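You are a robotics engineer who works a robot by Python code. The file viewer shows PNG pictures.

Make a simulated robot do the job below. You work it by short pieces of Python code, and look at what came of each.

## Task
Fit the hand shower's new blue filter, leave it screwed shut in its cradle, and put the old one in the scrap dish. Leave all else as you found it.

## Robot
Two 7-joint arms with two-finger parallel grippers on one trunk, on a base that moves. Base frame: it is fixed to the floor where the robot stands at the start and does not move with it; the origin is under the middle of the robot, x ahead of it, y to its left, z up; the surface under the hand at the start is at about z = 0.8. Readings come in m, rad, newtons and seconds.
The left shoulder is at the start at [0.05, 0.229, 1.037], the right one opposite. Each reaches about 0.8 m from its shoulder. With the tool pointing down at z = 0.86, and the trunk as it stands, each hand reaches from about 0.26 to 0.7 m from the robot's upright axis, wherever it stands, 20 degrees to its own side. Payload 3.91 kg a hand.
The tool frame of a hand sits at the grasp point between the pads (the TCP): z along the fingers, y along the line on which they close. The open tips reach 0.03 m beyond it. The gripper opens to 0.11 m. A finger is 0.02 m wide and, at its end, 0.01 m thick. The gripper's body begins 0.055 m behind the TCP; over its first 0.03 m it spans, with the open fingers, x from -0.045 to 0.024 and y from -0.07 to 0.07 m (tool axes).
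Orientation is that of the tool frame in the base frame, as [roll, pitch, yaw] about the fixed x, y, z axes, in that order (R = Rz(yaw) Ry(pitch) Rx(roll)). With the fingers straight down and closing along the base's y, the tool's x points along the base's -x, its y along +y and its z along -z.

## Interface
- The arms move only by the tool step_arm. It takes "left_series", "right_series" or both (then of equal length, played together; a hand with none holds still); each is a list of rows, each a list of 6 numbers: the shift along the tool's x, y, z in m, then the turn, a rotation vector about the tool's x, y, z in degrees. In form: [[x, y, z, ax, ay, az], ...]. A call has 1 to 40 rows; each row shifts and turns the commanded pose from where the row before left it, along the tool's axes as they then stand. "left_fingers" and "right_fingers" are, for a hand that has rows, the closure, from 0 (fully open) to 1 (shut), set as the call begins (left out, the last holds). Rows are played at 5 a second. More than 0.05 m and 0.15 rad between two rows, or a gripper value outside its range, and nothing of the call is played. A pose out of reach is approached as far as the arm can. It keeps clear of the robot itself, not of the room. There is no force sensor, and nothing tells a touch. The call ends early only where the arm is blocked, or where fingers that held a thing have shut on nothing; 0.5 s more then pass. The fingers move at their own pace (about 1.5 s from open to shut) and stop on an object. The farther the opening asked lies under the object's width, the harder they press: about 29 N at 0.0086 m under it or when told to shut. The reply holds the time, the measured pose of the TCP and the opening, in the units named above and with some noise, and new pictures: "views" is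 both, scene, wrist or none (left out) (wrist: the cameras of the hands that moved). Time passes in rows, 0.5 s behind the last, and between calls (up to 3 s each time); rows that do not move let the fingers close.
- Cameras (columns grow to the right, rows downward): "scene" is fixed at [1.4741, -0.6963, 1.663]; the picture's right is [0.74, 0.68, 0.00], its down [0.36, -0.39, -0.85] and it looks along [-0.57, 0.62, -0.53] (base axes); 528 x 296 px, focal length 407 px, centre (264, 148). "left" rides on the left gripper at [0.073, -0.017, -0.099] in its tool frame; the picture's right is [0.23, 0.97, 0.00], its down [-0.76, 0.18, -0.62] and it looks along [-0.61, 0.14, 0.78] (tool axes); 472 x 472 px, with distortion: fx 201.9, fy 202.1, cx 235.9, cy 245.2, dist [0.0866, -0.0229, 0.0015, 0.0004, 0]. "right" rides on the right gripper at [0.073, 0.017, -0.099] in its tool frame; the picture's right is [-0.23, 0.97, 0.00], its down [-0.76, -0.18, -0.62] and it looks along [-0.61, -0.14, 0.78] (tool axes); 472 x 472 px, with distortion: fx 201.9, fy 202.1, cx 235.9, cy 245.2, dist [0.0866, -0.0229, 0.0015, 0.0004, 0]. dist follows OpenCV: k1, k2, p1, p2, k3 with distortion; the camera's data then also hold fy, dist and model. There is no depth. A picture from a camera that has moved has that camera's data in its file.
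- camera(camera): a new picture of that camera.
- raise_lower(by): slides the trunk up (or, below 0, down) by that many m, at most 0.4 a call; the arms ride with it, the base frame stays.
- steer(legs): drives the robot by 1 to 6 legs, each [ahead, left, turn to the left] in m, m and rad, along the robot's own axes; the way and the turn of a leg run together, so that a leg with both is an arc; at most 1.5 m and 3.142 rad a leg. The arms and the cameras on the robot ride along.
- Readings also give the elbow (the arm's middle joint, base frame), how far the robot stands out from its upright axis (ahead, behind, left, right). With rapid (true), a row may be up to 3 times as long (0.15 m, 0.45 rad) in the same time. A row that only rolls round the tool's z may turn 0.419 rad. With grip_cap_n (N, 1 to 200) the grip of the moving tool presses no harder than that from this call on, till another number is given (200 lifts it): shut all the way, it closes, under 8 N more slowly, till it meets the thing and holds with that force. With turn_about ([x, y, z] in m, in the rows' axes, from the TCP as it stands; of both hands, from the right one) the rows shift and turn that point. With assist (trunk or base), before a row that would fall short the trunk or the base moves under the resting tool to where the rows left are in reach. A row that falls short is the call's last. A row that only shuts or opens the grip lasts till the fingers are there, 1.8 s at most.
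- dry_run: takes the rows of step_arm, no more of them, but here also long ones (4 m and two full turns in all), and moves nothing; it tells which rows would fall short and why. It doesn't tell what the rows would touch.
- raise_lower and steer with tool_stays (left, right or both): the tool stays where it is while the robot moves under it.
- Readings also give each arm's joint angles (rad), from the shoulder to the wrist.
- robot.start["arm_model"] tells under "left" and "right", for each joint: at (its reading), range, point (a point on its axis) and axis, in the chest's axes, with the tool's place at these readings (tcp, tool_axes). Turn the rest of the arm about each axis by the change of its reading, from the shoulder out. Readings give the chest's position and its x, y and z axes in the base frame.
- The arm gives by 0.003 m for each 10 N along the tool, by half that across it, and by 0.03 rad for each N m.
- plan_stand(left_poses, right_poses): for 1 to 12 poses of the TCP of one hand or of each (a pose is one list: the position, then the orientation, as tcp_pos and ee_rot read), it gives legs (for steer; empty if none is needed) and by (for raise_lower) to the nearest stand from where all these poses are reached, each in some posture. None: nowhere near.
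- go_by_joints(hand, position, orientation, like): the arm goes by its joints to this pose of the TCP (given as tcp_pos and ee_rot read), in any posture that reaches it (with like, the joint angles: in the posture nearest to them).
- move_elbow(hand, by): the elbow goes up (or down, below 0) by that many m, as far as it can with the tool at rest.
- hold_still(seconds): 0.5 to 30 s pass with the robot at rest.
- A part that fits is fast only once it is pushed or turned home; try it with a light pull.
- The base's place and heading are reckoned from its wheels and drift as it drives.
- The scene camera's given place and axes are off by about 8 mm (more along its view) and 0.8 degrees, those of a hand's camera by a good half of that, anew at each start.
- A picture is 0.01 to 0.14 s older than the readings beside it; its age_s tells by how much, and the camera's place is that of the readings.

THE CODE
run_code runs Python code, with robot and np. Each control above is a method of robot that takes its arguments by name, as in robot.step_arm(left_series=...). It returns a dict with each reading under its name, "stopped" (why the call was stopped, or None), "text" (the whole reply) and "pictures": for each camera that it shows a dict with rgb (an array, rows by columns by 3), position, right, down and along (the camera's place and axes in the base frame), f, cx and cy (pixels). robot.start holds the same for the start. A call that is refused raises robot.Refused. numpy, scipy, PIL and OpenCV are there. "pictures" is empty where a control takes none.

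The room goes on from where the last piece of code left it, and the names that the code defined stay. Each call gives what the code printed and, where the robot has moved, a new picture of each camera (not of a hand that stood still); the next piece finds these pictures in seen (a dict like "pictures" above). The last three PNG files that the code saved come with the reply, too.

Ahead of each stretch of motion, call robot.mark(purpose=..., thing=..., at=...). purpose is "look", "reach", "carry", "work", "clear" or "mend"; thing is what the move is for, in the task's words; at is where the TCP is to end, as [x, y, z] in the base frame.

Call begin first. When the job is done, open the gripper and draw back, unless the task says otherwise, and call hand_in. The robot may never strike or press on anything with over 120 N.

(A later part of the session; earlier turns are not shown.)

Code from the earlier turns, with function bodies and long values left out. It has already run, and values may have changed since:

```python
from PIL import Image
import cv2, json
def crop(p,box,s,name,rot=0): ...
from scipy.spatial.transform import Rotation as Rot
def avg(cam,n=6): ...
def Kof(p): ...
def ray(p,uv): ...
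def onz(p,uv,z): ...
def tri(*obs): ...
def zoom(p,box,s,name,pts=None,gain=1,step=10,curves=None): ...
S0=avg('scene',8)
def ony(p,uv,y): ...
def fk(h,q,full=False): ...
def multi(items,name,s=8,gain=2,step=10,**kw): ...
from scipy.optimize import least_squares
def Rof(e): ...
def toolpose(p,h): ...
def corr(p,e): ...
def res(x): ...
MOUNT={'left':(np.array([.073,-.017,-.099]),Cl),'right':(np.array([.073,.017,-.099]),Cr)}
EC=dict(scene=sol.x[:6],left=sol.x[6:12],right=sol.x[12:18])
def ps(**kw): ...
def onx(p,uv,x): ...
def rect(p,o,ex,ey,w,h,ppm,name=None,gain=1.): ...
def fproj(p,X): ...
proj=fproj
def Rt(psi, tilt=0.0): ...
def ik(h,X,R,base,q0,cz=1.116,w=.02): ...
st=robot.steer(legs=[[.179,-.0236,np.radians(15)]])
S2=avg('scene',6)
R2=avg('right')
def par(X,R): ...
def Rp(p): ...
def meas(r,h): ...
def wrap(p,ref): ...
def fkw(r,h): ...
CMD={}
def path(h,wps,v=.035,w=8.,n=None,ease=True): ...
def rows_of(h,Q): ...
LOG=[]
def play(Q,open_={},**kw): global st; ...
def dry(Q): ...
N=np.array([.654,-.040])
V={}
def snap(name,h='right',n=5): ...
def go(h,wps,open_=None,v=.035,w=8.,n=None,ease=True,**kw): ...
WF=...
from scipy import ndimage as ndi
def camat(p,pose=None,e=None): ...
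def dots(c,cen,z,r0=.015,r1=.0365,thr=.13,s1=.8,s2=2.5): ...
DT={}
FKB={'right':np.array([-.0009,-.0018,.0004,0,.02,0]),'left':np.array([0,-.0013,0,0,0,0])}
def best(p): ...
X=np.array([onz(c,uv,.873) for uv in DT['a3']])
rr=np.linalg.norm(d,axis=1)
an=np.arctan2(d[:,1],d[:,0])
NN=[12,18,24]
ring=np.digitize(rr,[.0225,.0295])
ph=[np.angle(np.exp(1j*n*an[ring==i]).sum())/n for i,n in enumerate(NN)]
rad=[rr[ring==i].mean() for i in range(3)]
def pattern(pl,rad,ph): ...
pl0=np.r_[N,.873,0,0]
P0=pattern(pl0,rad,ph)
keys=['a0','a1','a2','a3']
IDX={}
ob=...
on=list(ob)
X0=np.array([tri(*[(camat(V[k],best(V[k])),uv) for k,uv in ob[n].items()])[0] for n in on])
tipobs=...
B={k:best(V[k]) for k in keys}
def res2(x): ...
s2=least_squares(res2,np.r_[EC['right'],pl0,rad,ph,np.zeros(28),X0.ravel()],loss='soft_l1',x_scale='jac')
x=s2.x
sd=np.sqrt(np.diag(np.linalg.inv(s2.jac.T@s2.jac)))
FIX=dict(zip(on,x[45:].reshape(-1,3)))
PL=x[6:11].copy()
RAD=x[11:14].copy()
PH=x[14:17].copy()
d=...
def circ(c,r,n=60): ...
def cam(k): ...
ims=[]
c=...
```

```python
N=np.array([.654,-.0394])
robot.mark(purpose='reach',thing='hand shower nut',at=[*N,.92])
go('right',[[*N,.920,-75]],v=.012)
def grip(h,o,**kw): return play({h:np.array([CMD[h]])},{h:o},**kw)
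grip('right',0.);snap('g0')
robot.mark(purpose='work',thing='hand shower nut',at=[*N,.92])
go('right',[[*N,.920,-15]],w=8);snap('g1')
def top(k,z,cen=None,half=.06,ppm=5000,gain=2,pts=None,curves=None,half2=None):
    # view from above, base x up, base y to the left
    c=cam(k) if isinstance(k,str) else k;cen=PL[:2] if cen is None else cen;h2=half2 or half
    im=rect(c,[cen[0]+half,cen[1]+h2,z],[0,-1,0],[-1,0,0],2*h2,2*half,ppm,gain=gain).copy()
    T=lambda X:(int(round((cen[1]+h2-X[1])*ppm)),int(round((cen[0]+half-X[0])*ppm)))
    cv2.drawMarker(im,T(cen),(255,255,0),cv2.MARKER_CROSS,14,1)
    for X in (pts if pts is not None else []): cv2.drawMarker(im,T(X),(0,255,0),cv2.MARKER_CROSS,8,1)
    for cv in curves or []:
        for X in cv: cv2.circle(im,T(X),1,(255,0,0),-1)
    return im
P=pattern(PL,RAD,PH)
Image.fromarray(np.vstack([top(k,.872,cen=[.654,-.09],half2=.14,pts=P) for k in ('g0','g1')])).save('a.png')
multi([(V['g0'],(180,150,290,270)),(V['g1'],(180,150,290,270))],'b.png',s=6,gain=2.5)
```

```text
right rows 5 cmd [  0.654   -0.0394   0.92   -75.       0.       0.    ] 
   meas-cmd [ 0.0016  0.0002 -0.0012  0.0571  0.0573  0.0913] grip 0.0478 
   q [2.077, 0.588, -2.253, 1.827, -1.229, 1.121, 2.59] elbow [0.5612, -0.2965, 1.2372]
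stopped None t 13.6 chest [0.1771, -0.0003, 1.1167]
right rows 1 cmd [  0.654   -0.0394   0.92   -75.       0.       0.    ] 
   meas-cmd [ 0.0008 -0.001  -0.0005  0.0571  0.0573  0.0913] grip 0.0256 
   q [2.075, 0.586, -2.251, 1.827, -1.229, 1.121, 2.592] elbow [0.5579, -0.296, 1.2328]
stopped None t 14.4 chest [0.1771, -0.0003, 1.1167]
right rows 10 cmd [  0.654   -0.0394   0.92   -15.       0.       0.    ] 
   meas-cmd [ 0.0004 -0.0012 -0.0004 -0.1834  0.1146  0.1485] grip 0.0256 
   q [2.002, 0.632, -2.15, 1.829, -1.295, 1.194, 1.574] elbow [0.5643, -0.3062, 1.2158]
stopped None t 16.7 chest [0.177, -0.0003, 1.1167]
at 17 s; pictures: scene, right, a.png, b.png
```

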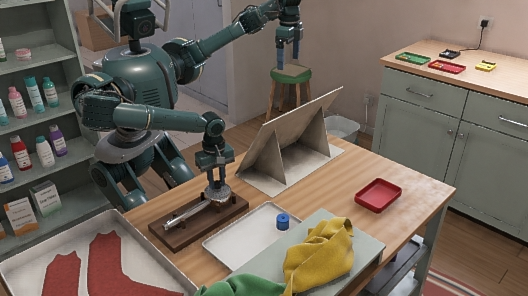

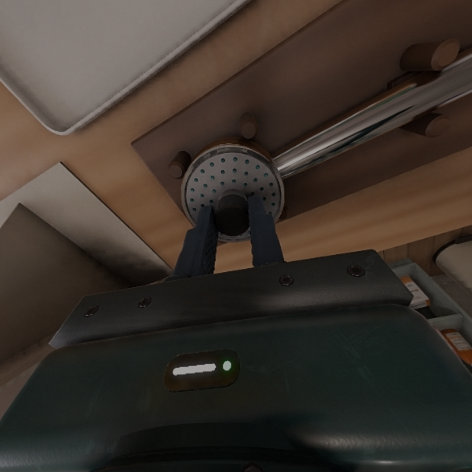

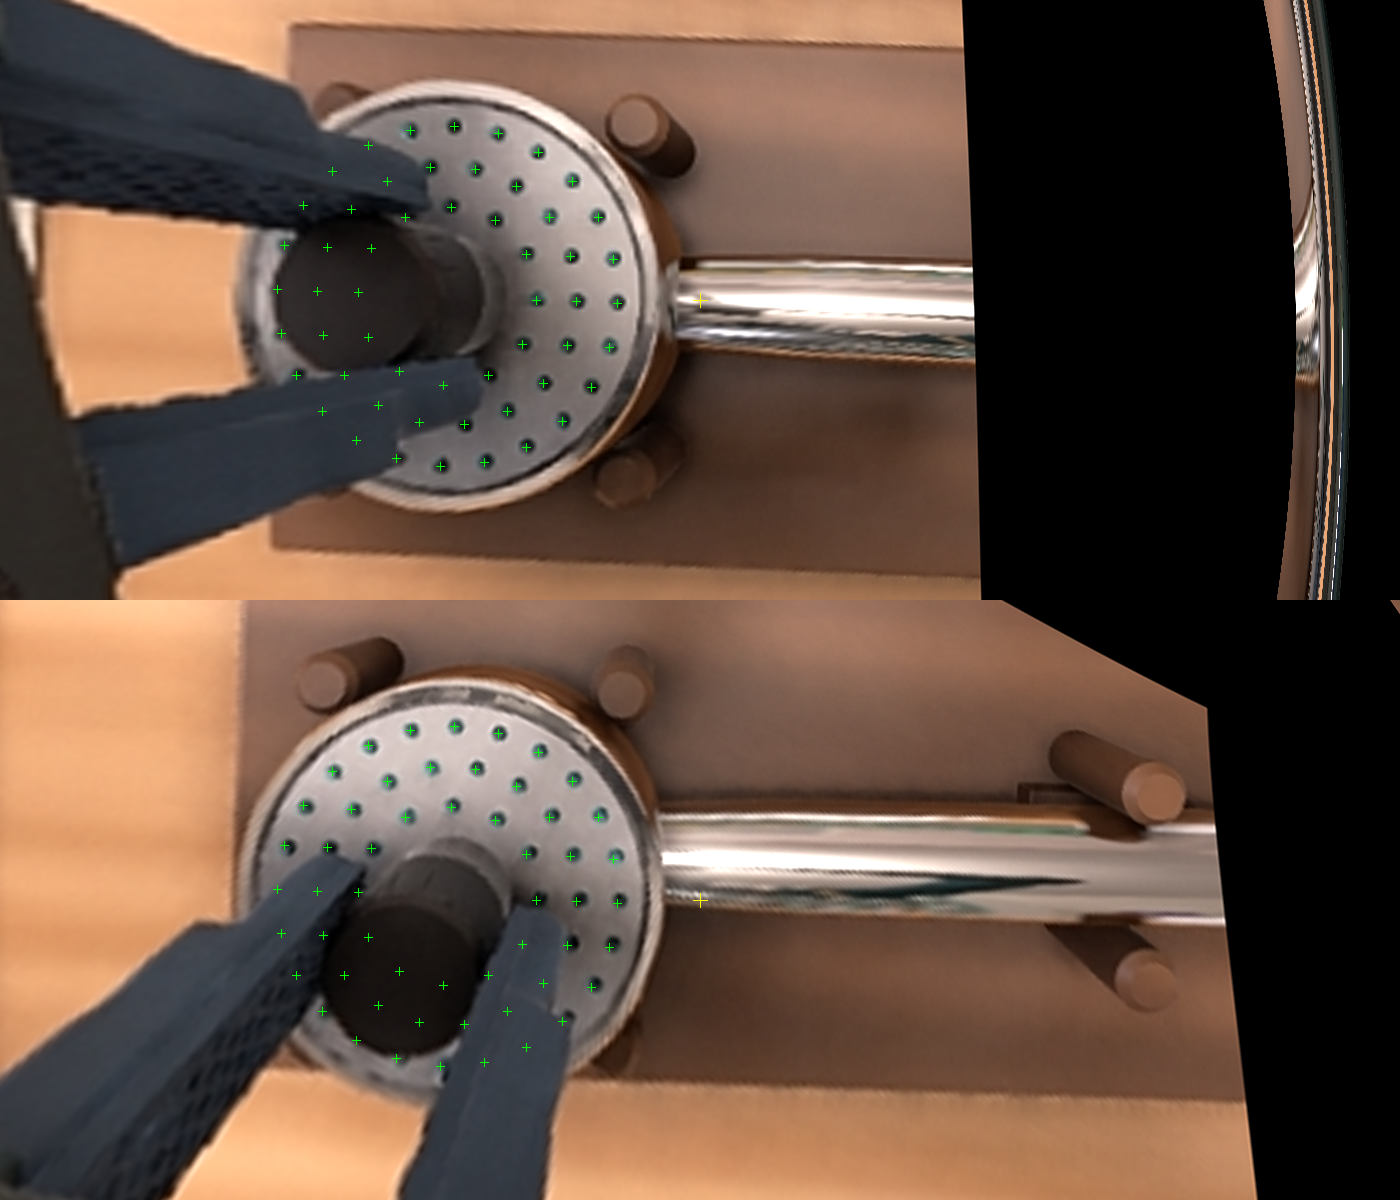

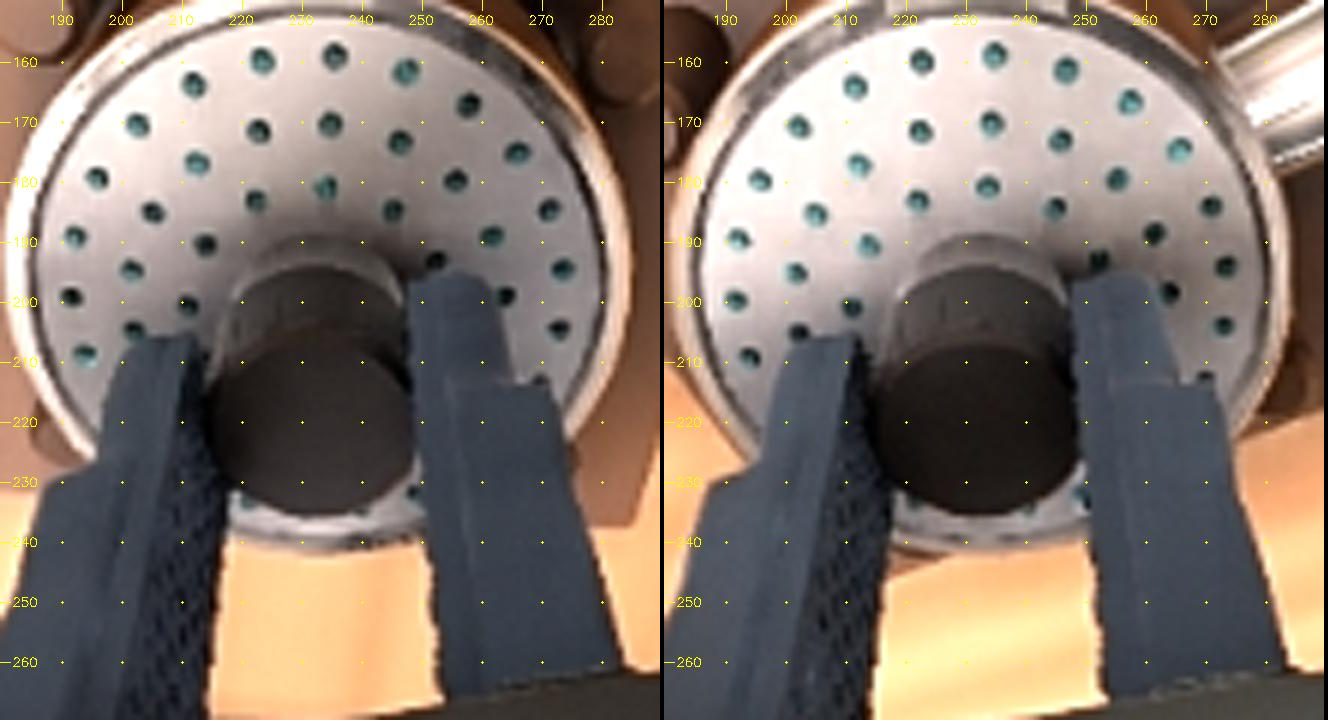

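```python
try:
    go('right',[[*N,.922,222]],w=18);ZROLL=True
except robot.Refused as e:
    print(e);ZROLL=False;go('right',[[*N,.922,222]],w=8.4)
snap('g2')
def fitplate(k,pl,free=(0,1,5),thr=.13,show=True):
    c=cam(k);pl=np.r_[pl,np.zeros(6-len(pl))];d=dots(c,pl[:2],pl[2],r0=.013,r1=.0375,thr=thr);bestf=None;free=list(free)
    for a0 in np.radians(np.arange(-30,30,5)):
        def f(x):
            q=pl.copy();q[5]+=a0;q[free]+=x;uv=proj(c,pattern(q,RAD,PH));dd=d[:,None]-uv[None];i=np.linalg.norm(dd,axis=2).argmin(1);return dd[np.arange(len(d)),i].ravel()
        s=least_squares(f,np.zeros(len(free)),loss='cauchy',f_scale=.5,x_scale='jac')
        if bestf is None or s.cost<bestf[0]: q=pl.copy();q[5]+=a0;q[free]+=s.x;bestf=(s.cost,q,np.median(abs(s.fun)))
    q=bestf[1]
    if show: print(k,'n',len(d),'plate',q,'med',round(bestf[2],2),'centre px',proj(c,q[:3])[0],'tool',V[k].get('pose',best(V[k])))
    return q
for k in ('g0','g1','g2'): fitplate(k,PL);fitplate(k,PL,(0,1,2,5))
Image.fromarray(np.vstack([top(k,.872,cen=[.654,-.09],half2=.14,pts=P) for k in ('g2',)])).save('a.png')
multi([(V['g0'],(180,150,290,270)),(V['g2'],(180,150,290,270))],'b.png',s=6,gain=2.5)
S3=avg('scene',8);multi([(S0,(190,160,250,220)),(S3,(190,160,250,220))],'c.png',s=11,gain=1.3)
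```

```text
right rows 16 cmd [  0.654   -0.0394   0.922  222.       0.       0.    ] 
   meas-cmd [ 0.0005 -0.0004 -0.003  -0.0255  0.0573 -0.034 ] grip 0.0256 
   q [1.81, 0.703, -1.894, 1.829, -1.435, 1.365, -2.527] elbow [0.5684, -0.3235, 1.1698]
stopped None t 20.3 chest [0.177, -0.0003, 1.117]
g0 n 23 plate [ 0.6548 -0.0396  0.8721  0.0017  0.0098  0.0055] med 0.1 centre px [232.5805 201.8987] tool [  0.6547  -0.0394   0.9199 -74.9106   0.0603   0.0846]
g0 n 23 plate [ 0.6548 -0.0394  0.8716  0.0017  0.0098  0.0054] med 0.1 centre px [232.568  201.8302] tool [  0.6547  -0.0394   0.9199 -74.9106   0.0603   0.0846]
g1 n 26 plate [ 0.6549 -0.0402  0.8721  0.0017  0.0098  0.0133] med 0.11 centre px [232.601  201.8999] tool [  0.6547  -0.0402   0.9198 -15.1945   0.0768   0.1158]
g1 n 26 plate [ 0.6547 -0.04    0.8713  0.0017  0.0098  0.0132] med 0.08 centre px [232.577  201.7854] tool [  0.6547  -0.0402   0.9198 -15.1945   0.0768   0.1158]
g2 n 24 plate [ 0.654  -0.04    0.8721  0.0017  0.0098  0.015 ] med 0.17 centre px [232.4814 201.4141] tool [  0.6543  -0.0397   0.9203 222.0165   0.0826   0.02  ]
g2 n 24 plate [ 0.6544 -0.0398  0.871   0.0017  0.0098  0.0149] med 0.09 centre px [232.483  201.2435] tool [  0.6543  -0.0397   0.9203 222.0165   0.0826   0.02  ]
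at 20 s; pictures: scene, right, a.png, b.png, c.png
```

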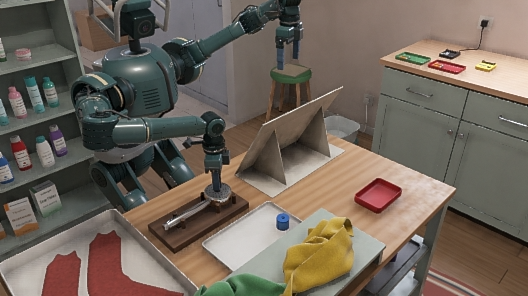

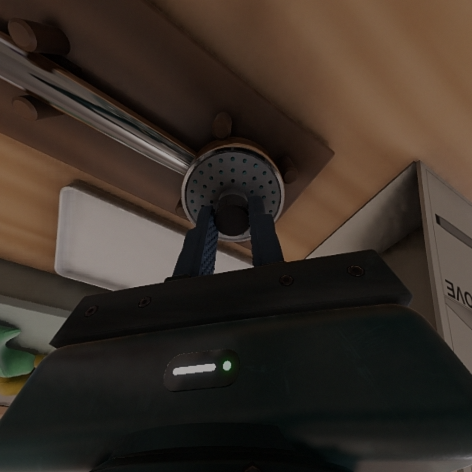

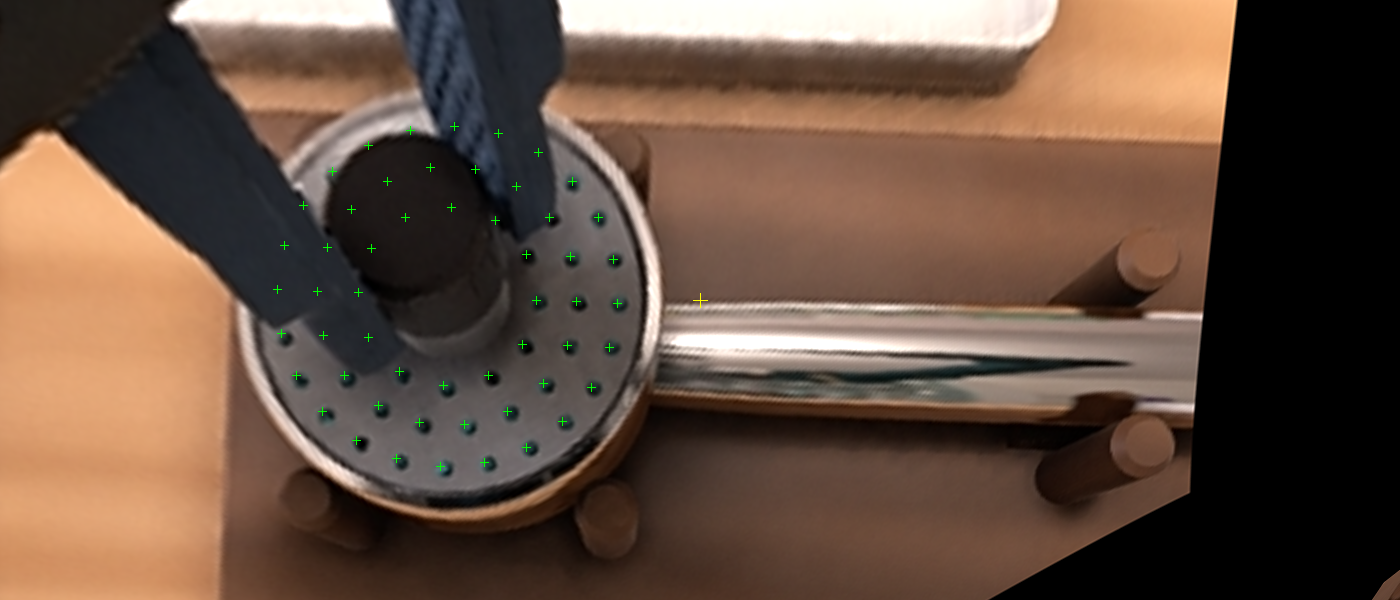

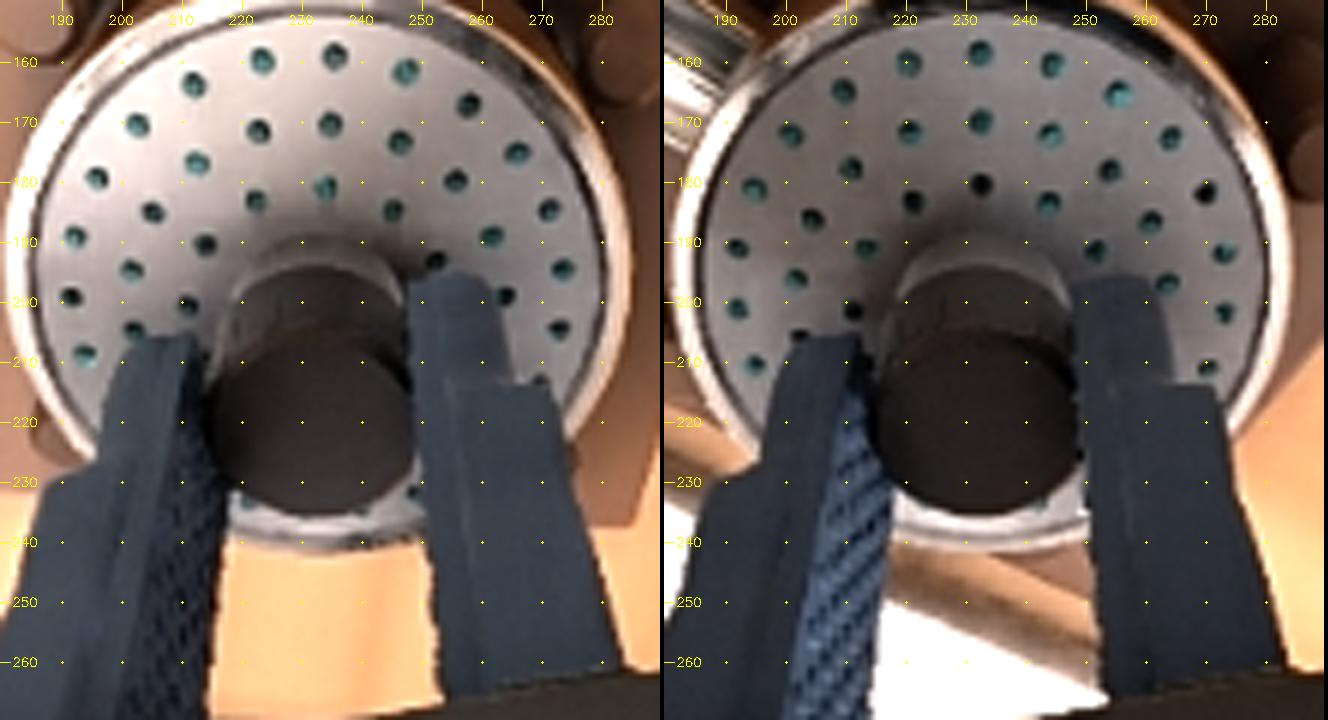

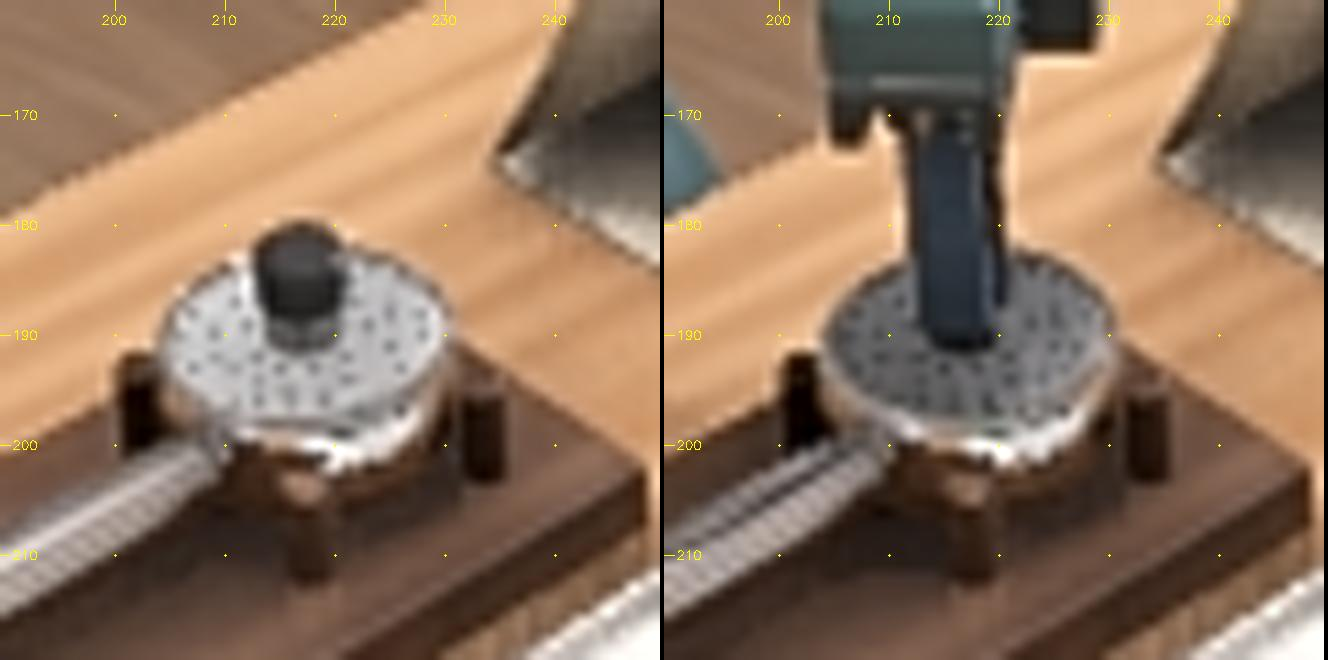

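```python
def act(h,o,wps,wait=1,v=.035,w=8.,**kw):
    Q=np.vstack([np.tile(CMD[h],(wait,1)),path(h,wps,v,w)]);return play({h:Q},{h:o},**kw)
robot.mark(purpose='work',thing='hand shower nut',at=[*N,.923])
act('right',.040,[[*N,.921,-76]],w=23)
act('right',0.,[[*N,.9237,224]],wait=2,w=18)
snap('g3');fitplate('g3',PL,(0,1,2,5))
multi([(V['g2'],(180,150,290,270)),(V['g3'],(180,150,290,270))],'b.png',s=6,gain=2.5)
```

```text
right rows 16 cmd [  0.654   -0.0394   0.921  -76.       0.       0.    ] 
   meas-cmd [ 0.0005 -0.0001 -0.0024  0.0258 -0.1146  0.3204] grip 0.0397 
   q [2.072, 0.59, -2.244, 1.833, -1.239, 1.124, 2.618] elbow [0.5588, -0.2971, 1.2349]
stopped None t 24.2 chest [0.1771, -0.0003, 1.1168]
right rows 21 cmd [  0.654   -0.0394   0.9237 224.       0.       0.    ] 
   meas-cmd [-0.0005 -0.0018 -0.0024 -0.0202  0.2865 -0.3204] grip 0.0255 
   q [1.806, 0.714, -1.881, 1.833, -1.438, 1.368, -2.566] elbow [0.5705, -0.3238, 1.1666]
stopped None t 29.3 chest [0.1772, -0.0004, 1.1168]
g3 n 23 plate [ 0.6545 -0.0404  0.8727  0.0017  0.0098  0.0074] med 0.09 centre px [232.2876 201.1452] tool [  0.6543  -0.0405   0.9223 224.0164   0.3451  -0.2638]
at 29 s; pictures: scene, b.png
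```

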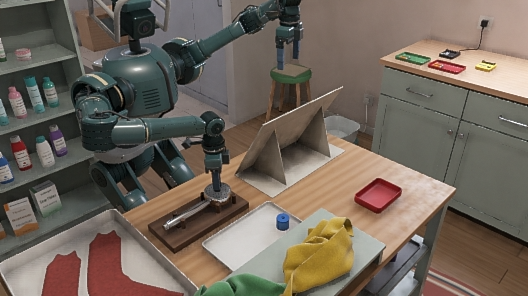

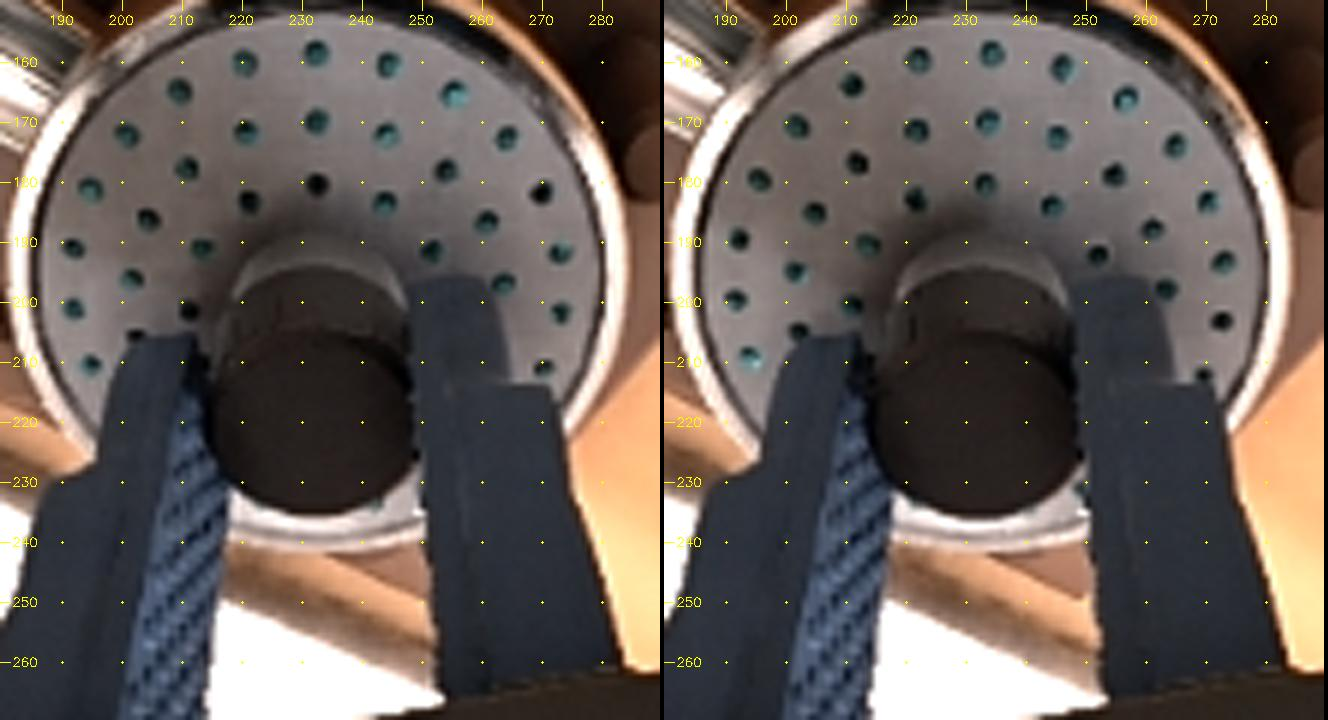

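```python
def wt(p):
    a=np.radians(p[3]);return p[4]*np.array([-np.sin(a),np.cos(a)])+p[5]*np.array([np.cos(a),np.sin(a)])
def showlog(n=20):
    for h,c,m,f in LOG[-n:]: print(h[0],c[:4],'m',(m-c)[:4],'fk',(f-FKB[h]-c)[:4],'tilt',wt((m+f)/2).round(2))
showlog()
S4=avg('scene',8);multi([(S0,(155,175,235,235)),(S4,(155,175,235,235))],'c.png',s=9,gain=1.3)
def shift(A,B,box):
    x0,y0,x1,y1=box;a=np.asarray(A['rgb'],np.float32).mean(2);b=np.asarray(B['rgb'],np.float32).mean(2)
    vv,uu=np.mgrid[y0:y1,x0:x1];ta=a[y0:y1,x0:x1];ta=(ta-ta.mean())/ta.std()
    def f(d):
        tb=ndi.map_coordinates(b,[vv+d[1],uu+d[0]],order=3,output=float);return ((tb-tb.mean())/tb.std()-ta).ravel()
    return least_squares(f,[.01,.01],diff_step=.01).x
for S in (S2,S3,S4): print([shift(S0,S,b).round(2) for b in [(160,218,172,232),(186,200,206,218),(240,196,252,212),(168,242,180,256)]])
print(st['text'])
```

```text
r [  0.654  -0.04    1.04  100.   ] m [ 0.0008 -0.0004  0.0006 -0.0189] fk [ 0.001  -0.0003  0.     -0.1394] tilt [-0.12  0.11]
r [ 0.654 -0.04   0.985 10.   ] m [-0.0003 -0.0007  0.0004  0.0841] fk [-0.0001  0.0001  0.      0.0104] tilt [0.14 0.23]
r [  0.654  -0.04    0.95  -75.   ] m [ 0.0015  0.0002 -0.0007 -0.1721] fk [ 0.001   0.      0.0003 -0.1268] tilt [ 0.13 -0.06]
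r [  0.654   -0.0394   0.92   -75.    ] m [ 0.0016  0.0002 -0.0012  0.0571] fk [ 0.0015 -0.0008  0.0004  0.0354] tilt [ 0.06 -0.08]
r [  0.654   -0.0394   0.92   -75.    ] m [ 0.0008 -0.001  -0.0005  0.0571] fk [0.0009 0.0002 0.0001 0.0672] tilt [ 0.06 -0.06]
r [  0.654   -0.0394   0.92   -15.    ] m [ 0.0004 -0.0012 -0.0004 -0.1834] fk [ 0.0002 -0.0005 -0.0001 -0.1968] tilt [0.12 0.07]
r [  0.654   -0.0394   0.922  222.    ] m [ 0.0005 -0.0004 -0.003  -0.0255] fk [ 0.0002  0.0003 -0.0012  0.0593] tilt [ 0.03 -0.03]
r [  0.654   -0.0394   0.921  -76.    ] m [ 0.0005 -0.0001 -0.0024  0.0258] fk [ 0.0001  0.0003 -0.0006  0.077 ] tilt [ 0.02 -0.3 ]
r [  0.654   -0.0394   0.9237 224.    ] m [-0.0005 -0.0018 -0.0024 -0.0202] fk [ 0.0011 -0.0008 -0.0009  0.0693] tilt [ 0.48 -0.07]
[array([0.08, 0.06]), array([ 0.06, -0.03]), array([-0.  , -0.05]), array([ 0.01, -0.  ])]
[array([0.52, 0.16]), array([0.27, 0.36]), array([ 0.  , -0.01]), array([ 0.01, -0.01])]
[array([0.42, 0.07]), array([0.24, 0.4 ]), array([ 0.  , -0.01]), array([ 0.01, -0.01])]
clock: 29.3
left_tcp_pos: [0.6142, 0.3406, 1.2091]
left_ee_rot: [-3.141, -0.001, -2.874]
left_grip_width: 0.1102
left_joint angles: [2.133, 0.511, -1.593, 1.101, -1.227, 2.011, -2.478]
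left_elbow: [0.3566, 0.4282, 1.2639]
right_tcp_pos: [0.6535, -0.0412, 0.9213]
right_ee_rot: [3.136, 0.005, -2.374]
right_grip_width: 0.0255
right_joint angles: [1.806, 0.714, -1.881, 1.833, -1.438, 1.368, -2.566]
right_elbow: [0.5705, -0.3238, 1.1666]
right joints allow a turn about the tool's z of: [5.76, -0.349]
trunk travel left (down, up): [-0.336, 0.167]
robot x, y, heading: [0.1777, -0.0012, 0.266]
stands out: [0.559, 0.295, 0.425, 0.485]
chest position: [0.1772, -0.0004, 1.1168]
chest axes: [[0.9648, 0.263, -0.0002], [-0.263, 0.9648, 0.0002], [0.0002, -0.0002, 1.0]]
at 29 s; pictures: c.png
```

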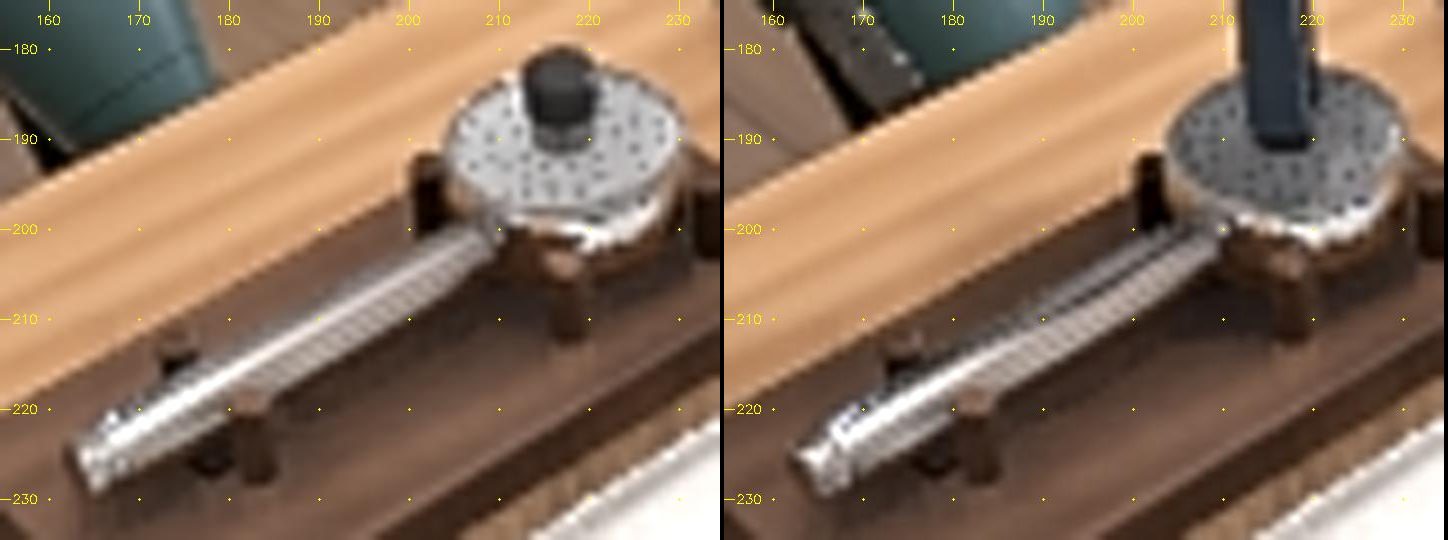

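```python
for a,b in (('g0','g1'),('g0','g2'),('g2','g3')):
    print(a,b,'nut top far edge',shift(V[a],V[b],(220,228,246,239)).round(2),'nut bottom edge',shift(V[a],V[b],(221,191,245,200)).round(2),'rim near',shift(V[a],V[b],(215,143,255,154)).round(2),'rim far',shift(V[a],V[b],(220,238,246,246)).round(2))
for k in ('g0','g1','g2','g3'): fitplate(k,PL,(0,1,2,3,4,5))
```

```text
g0 g1 nut top far edge [ 0.07 -0.08] nut bottom edge [ 0.22 -0.01] rim near [-4.47 -2.43] rim far [ 4.99 -0.66]
g0 g2 nut top far edge [ 0.36 -0.2 ] nut bottom edge [-0.35  0.12] rim near [ 1.41 -3.53] rim far [13.6  -5.39]
g2 g3 nut top far edge [-0.28  0.29] nut bottom edge [-0.17  0.2 ] rim near [-0.23 -0.12] rim far [-0.63 -0.07]
g0 n 23 plate [ 0.6549 -0.0394  0.8715 -0.003  -0.0057  0.0011] med 0.05 centre px [232.5272 201.7724] tool [  0.6547  -0.0394   0.9199 -74.9106   0.0603   0.0846]
g1 n 26 plate [ 0.6547 -0.04    0.8713  0.0064  0.0064  0.0116] med 0.08 centre px [232.5598 201.7721] tool [  0.6547  -0.0402   0.9198 -15.1945   0.0768   0.1158]
g2 n 24 plate [ 0.6544 -0.0397  0.8711  0.0128 -0.0056  0.0154] med 0.1 centre px [232.4801 201.3992] tool [  0.6543  -0.0397   0.9203 222.0165   0.0826   0.02  ]
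g3 n 23 plate [ 0.6546 -0.0404  0.8727  0.0078 -0.0079  0.006 ] med 0.07 centre px [232.2629 201.2799] tool [  0.6543  -0.0405   0.9223 224.0164   0.3451  -0.2638]
at 29 s; pictures: none, as the robot has not moved
```

```python
robot.mark(purpose='work',thing='hand shower nut',at=[*N,.926])
go('right',[[*N,.922,224]],n=1)
act('right',.040,[[*N,.922,-76]],w=23)
act('right',0.,[[*N,.923,164],[*N,.9262,224]],wait=2,w=18)
snap('g4');fitplate('g4',PL,(0,1,2,5));showlog(3)
multi([(V['g3'],(180,150,290,270)),(V['g4'],(180,150,290,270))],'b.png',s=6,gain=2.5)
```

```text
right rows 1 cmd [  0.654   -0.0394   0.922  224.       0.       0.    ] 
   meas-cmd [ 0.0013  0.0004 -0.0024 -0.1348  0.0573 -0.034 ] grip 0.0255 
   q [1.803, 0.707, -1.883, 1.827, -1.438, 1.372, -2.562] elbow [0.5686, -0.3241, 1.1679]
stopped None t 29.9 chest [0.1771, -0.0002, 1.1169]
right rows 17 cmd [  0.654   -0.0394   0.922  -76.       0.       0.    ] 
   meas-cmd [ 0.0011  0.0004 -0.0021 -0.2034 -0.0573 -0.034 ] grip 0.0399 
   q [2.065, 0.595, -2.231, 1.827, -1.239, 1.14, 2.618] elbow [0.5625, -0.2981, 1.2313]
stopped None t 34.0 chest [0.1771, -0.0003, 1.1163]
right rows 21 cmd [  0.654   -0.0394   0.9262 224.       0.       0.    ] 
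   meas-cmd [ 0.0011  0.0009 -0.0025  0.1517  0.0573 -0.034 ] grip 0.0258 
   q [1.813, 0.705, -1.881, 1.827, -1.428, 1.377, -2.566] elbow [0.5698, -0.3254, 1.1698]
stopped None t 39.3 chest [0.1772, -0.0004, 1.1165]
g4 n 24 plate [ 0.655  -0.0391  0.8741  0.0017  0.0098  0.013 ] med 0.07 centre px [232.382  200.5495] tool [  0.6549  -0.039    0.9248 224.1206   0.0742  -0.0757]
r [  0.654   -0.0394   0.922  224.    ] m [ 0.0013  0.0004 -0.0024 -0.1348] fk [ 0.0011 -0.0001 -0.0006 -0.1175] tilt [ 0.07 -0.01]
r [  0.654   -0.0394   0.922  -76.    ] m [ 0.0011  0.0004 -0.0021 -0.2034] fk [ 0.0008 -0.0002 -0.0006 -0.1758] tilt [-0.07  0.  ]
r [  0.654   -0.0394   0.9262 224.    ] m [ 0.0011  0.0009 -0.0025  0.1517] fk [ 0.0008  0.0008 -0.0007  0.133 ] tilt [ 0.12 -0.  ]
at 39 s; pictures: scene, b.png
```

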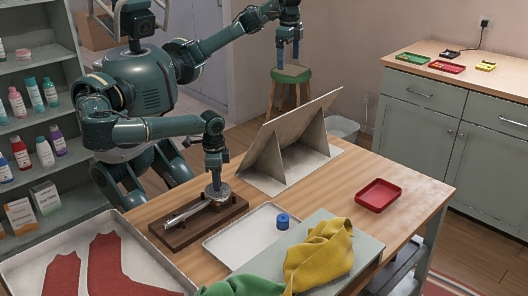

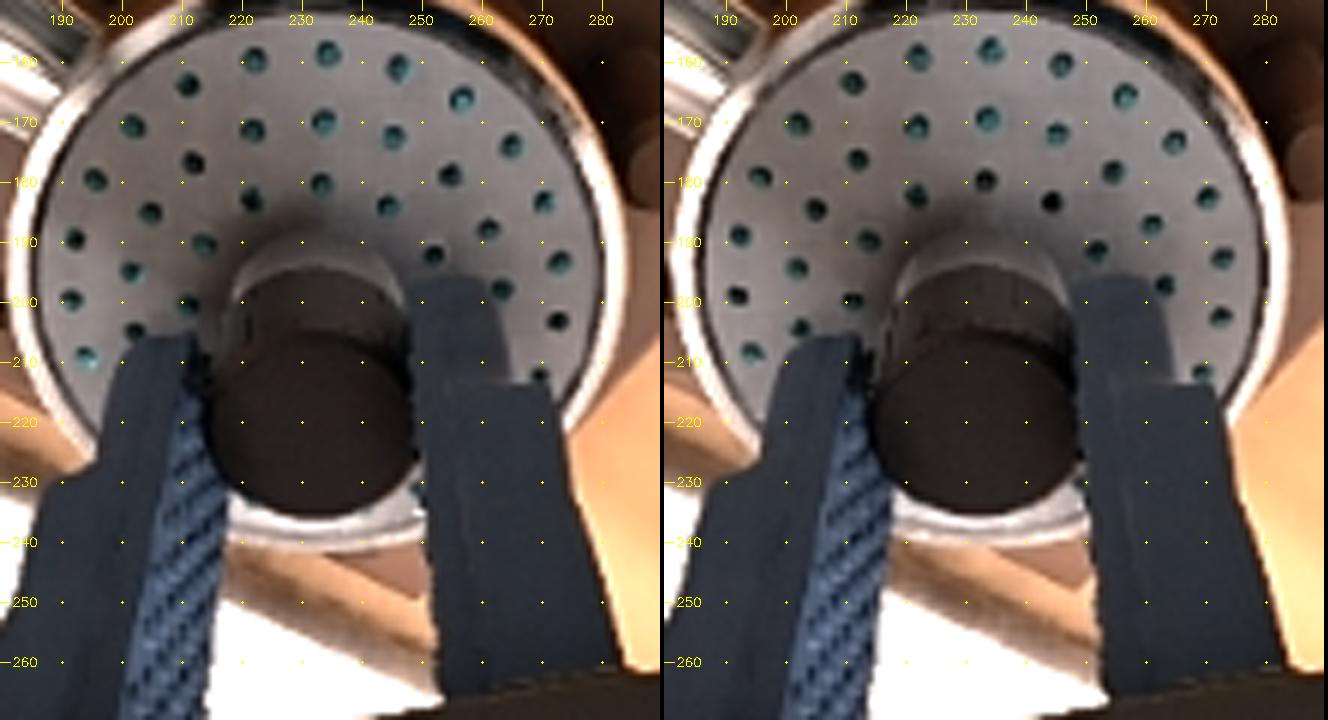

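```python
robot.mark(purpose='work',thing='hand shower nut',at=[*N,.9265])
go('right',[[*N,.9232,224]],n=2)
act('right',.040,[[*N,.9232,-76]],w=23)
act('right',0.,[[*N,.9243,164],[*N,.9265,224]],wait=2,w=18)
snap('g5');fitplate('g5',PL,(0,1,2,5));showlog(3)
multi([(V['g4'],(180,150,290,270)),(V['g5'],(180,150,290,270))],'b.png',s=6,gain=2.5)
```

```text
right rows 2 cmd [  0.654   -0.0394   0.9232 224.       0.       0.    ] 
   meas-cmd [ 0.0003 -0.0019 -0.0011  0.1517  0.0573  0.034 ] grip 0.0258 
   q [1.808, 0.705, -1.885, 1.829, -1.435, 1.374, -2.564] elbow [0.5684, -0.3231, 1.1705]
stopped None t 40.1 chest [0.1771, -0.0003, 1.1166]
right rows 17 cmd [  0.654   -0.0394   0.9232 -76.       0.       0.    ] 
   meas-cmd [ 0.0007 -0.0019 -0.0006 -0.318   0.0573  0.3204] grip 0.0397 
   q [2.068, 0.597, -2.232, 1.829, -1.239, 1.138, 2.62] elbow [0.5628, -0.2992, 1.2318]
stopped None t 44.1 chest [0.1771, -0.0003, 1.1168]
right rows 21 cmd [  0.654   -0.0394   0.9265 224.       0.       0.    ] 
   meas-cmd [ 0.0012  0.0005 -0.0004  0.209   0.2292 -0.435 ] grip 0.0256 
   q [1.819, 0.709, -1.89, 1.829, -1.424, 1.368, -2.571] elbow [0.5694, -0.3242, 1.1699]
stopped None t 49.1 chest [0.1766, 0.0011, 1.1164]
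g5 n 23 plate [ 0.6547 -0.0386  0.8736  0.0017  0.0098  0.0099] med 0.09 centre px [232.5842 200.0426] tool [  0.6546  -0.039    0.9256 224.1744   0.2066  -0.3775]
r [  0.654   -0.0394   0.9232 224.    ] m [ 0.0003 -0.0019 -0.0011  0.1517] fk [ 0.0003  0.0001 -0.0009  0.1659] tilt [-0.01 -0.04]
r [  0.654   -0.0394   0.9232 -76.    ] m [ 0.0007 -0.0019 -0.0006 -0.318 ] fk [ 0.001  -0.0004 -0.0005 -0.3153] tilt [ 0.09 -0.21]
r [  0.654   -0.0394   0.9265 224.    ] m [ 0.0012  0.0005 -0.0004  0.209 ] fk [ 0.0005  0.0012 -0.0015  0.1679] tilt [0.43 0.09]
at 49 s; pictures: scene, b.png
```

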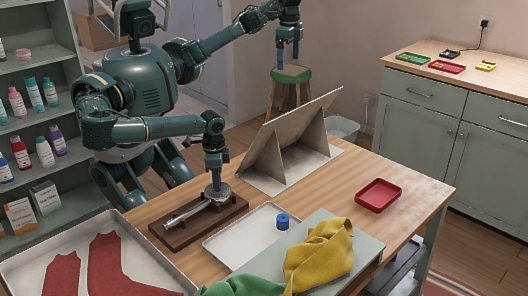

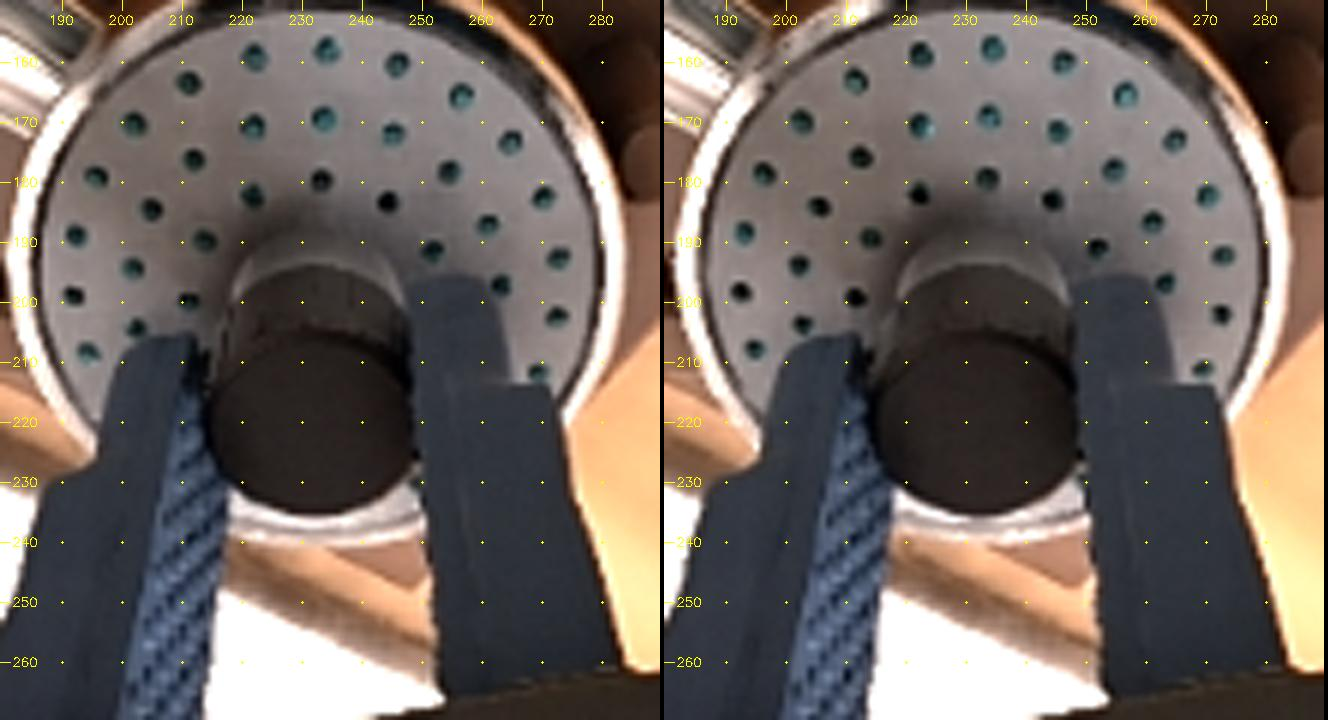

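```python
zg=.9232;turned=1197
for i in (6,7):
    zg+=.00104
    robot.mark(purpose='work',thing='hand shower nut',at=[*N,zg+.0033])
    go('right',[[*N,zg,224]],n=2)
    act('right',.040,[[*N,zg,-76]],w=23)
    act('right',0.,[[*N,zg+.001,164],[*N,zg+.0033,224]],wait=2,w=18);turned+=300
    k=f'g{i}';snap(k);q=fitplate(k,PL,(0,1,2,5));print('turned',turned,'gap',best(V[k])[2]-q[2])
    if q[2]<.8726: print('maybe free');break
multi([(V['g5'],(180,150,290,270)),(V[k],(180,150,290,270))],'b.png',s=6,gain=2.5)
```

```text
right rows 2 cmd [  0.654   -0.0394   0.9242 224.       0.       0.    ] 
   meas-cmd [ 0.0003 -0.0006 -0.0003 -0.0202  0.1146 -0.1485] grip 0.0256 
   q [1.817, 0.707, -1.892, 1.833, -1.429, 1.368, -2.562] elbow [0.5737, -0.3232, 1.1721]
stopped None t 50.4 chest [0.1768, 0.0011, 1.1164]
right rows 17 cmd [  0.654   -0.0394   0.9242 -76.       0.       0.    ] 
   meas-cmd [ 0.0005 -0.0005 -0.0004 -0.1461  0.      0.034 ] grip 0.0397 
   q [2.073, 0.599, -2.229, 1.831, -1.236, 1.143, 2.618] elbow [0.5586, -0.2983, 1.2322]
stopped None t 54.5 chest [0.1782, 0.0028, 1.1146]
right rows 21 cmd [  0.654   -0.0394   0.9275 224.       0.       0.    ] 
   meas-cmd [ 0.0002  0.0005 -0.0009 -0.0202  0.     -0.034 ] grip 0.0257 
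   q [1.813, 0.709, -1.876, 1.831, -1.428, 1.386, -2.562] elbow [0.5691, -0.3217, 1.1714]
stopped None t 59.6 chest [0.1778, 0.0017, 1.1163]
g6 n 24 plate [ 0.6552 -0.0391  0.8709  0.0017  0.0098  0.0133] med 0.07 centre px [232.2235 198.2241] tool [  0.6545  -0.0389   0.927  223.9763  -0.0245   0.0112]
turned 1497 gap 0.0560554594980861
maybe free
at 60 s; pictures: scene, b.png
```

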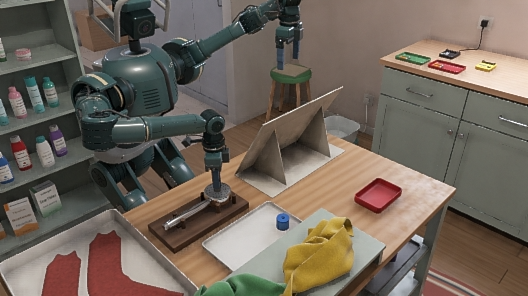

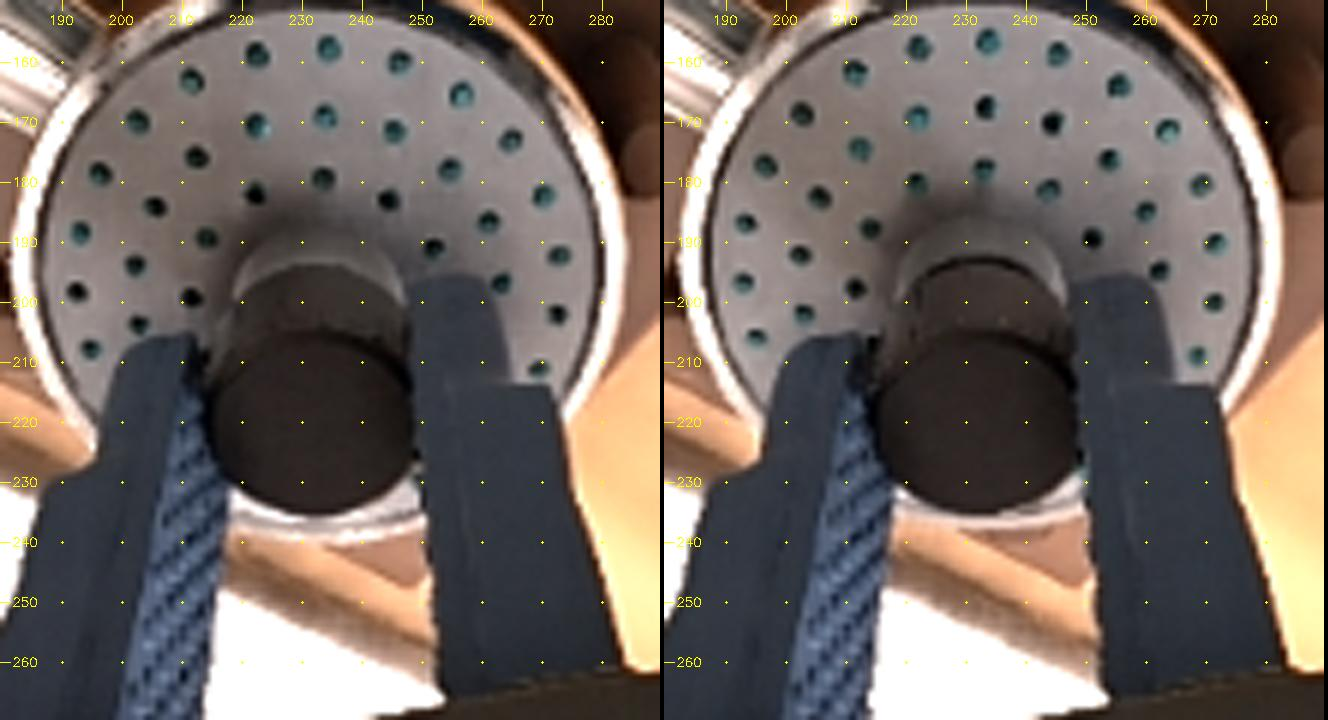

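```python
NT=np.array([.795,-.15])
robot.mark(purpose='carry',thing='hand shower nut',at=[*NT,.842])
go('right',[[*N,.962,224]],v=.012)
snap('n1');q=fitplate('n1',PL,(0,1,2,5))
zoom(V['n1'],(190,150,280,245),12,'a.png',gain=2.5)
S5=avg('scene',10);multi([(S0,(190,155,250,215)),(S5,(190,155,250,215))],'c.png',s=12,gain=1.4)
```

```text
right rows 5 cmd [  0.654   -0.0394   0.962  224.       0.       0.    ] 
   meas-cmd [-0.0004 -0.0011  0.0013 -0.0775  0.      0.034 ] grip 0.0257 
   q [1.866, 0.714, -1.831, 1.824, -1.37, 1.456, -2.571] elbow [0.5645, -0.3234, 1.1829]
stopped None t 61.0 chest [0.1779, 0.0017, 1.1163]
n1 n 32 plate [ 0.6544 -0.0396  0.872   0.0017  0.0098  0.0121] med 0.05 centre px [232.7264 182.6663] tool [  0.6538  -0.0394   0.9624 223.8888  -0.0641   0.0153]
at 61 s; pictures: scene, right, a.png, c.png
```

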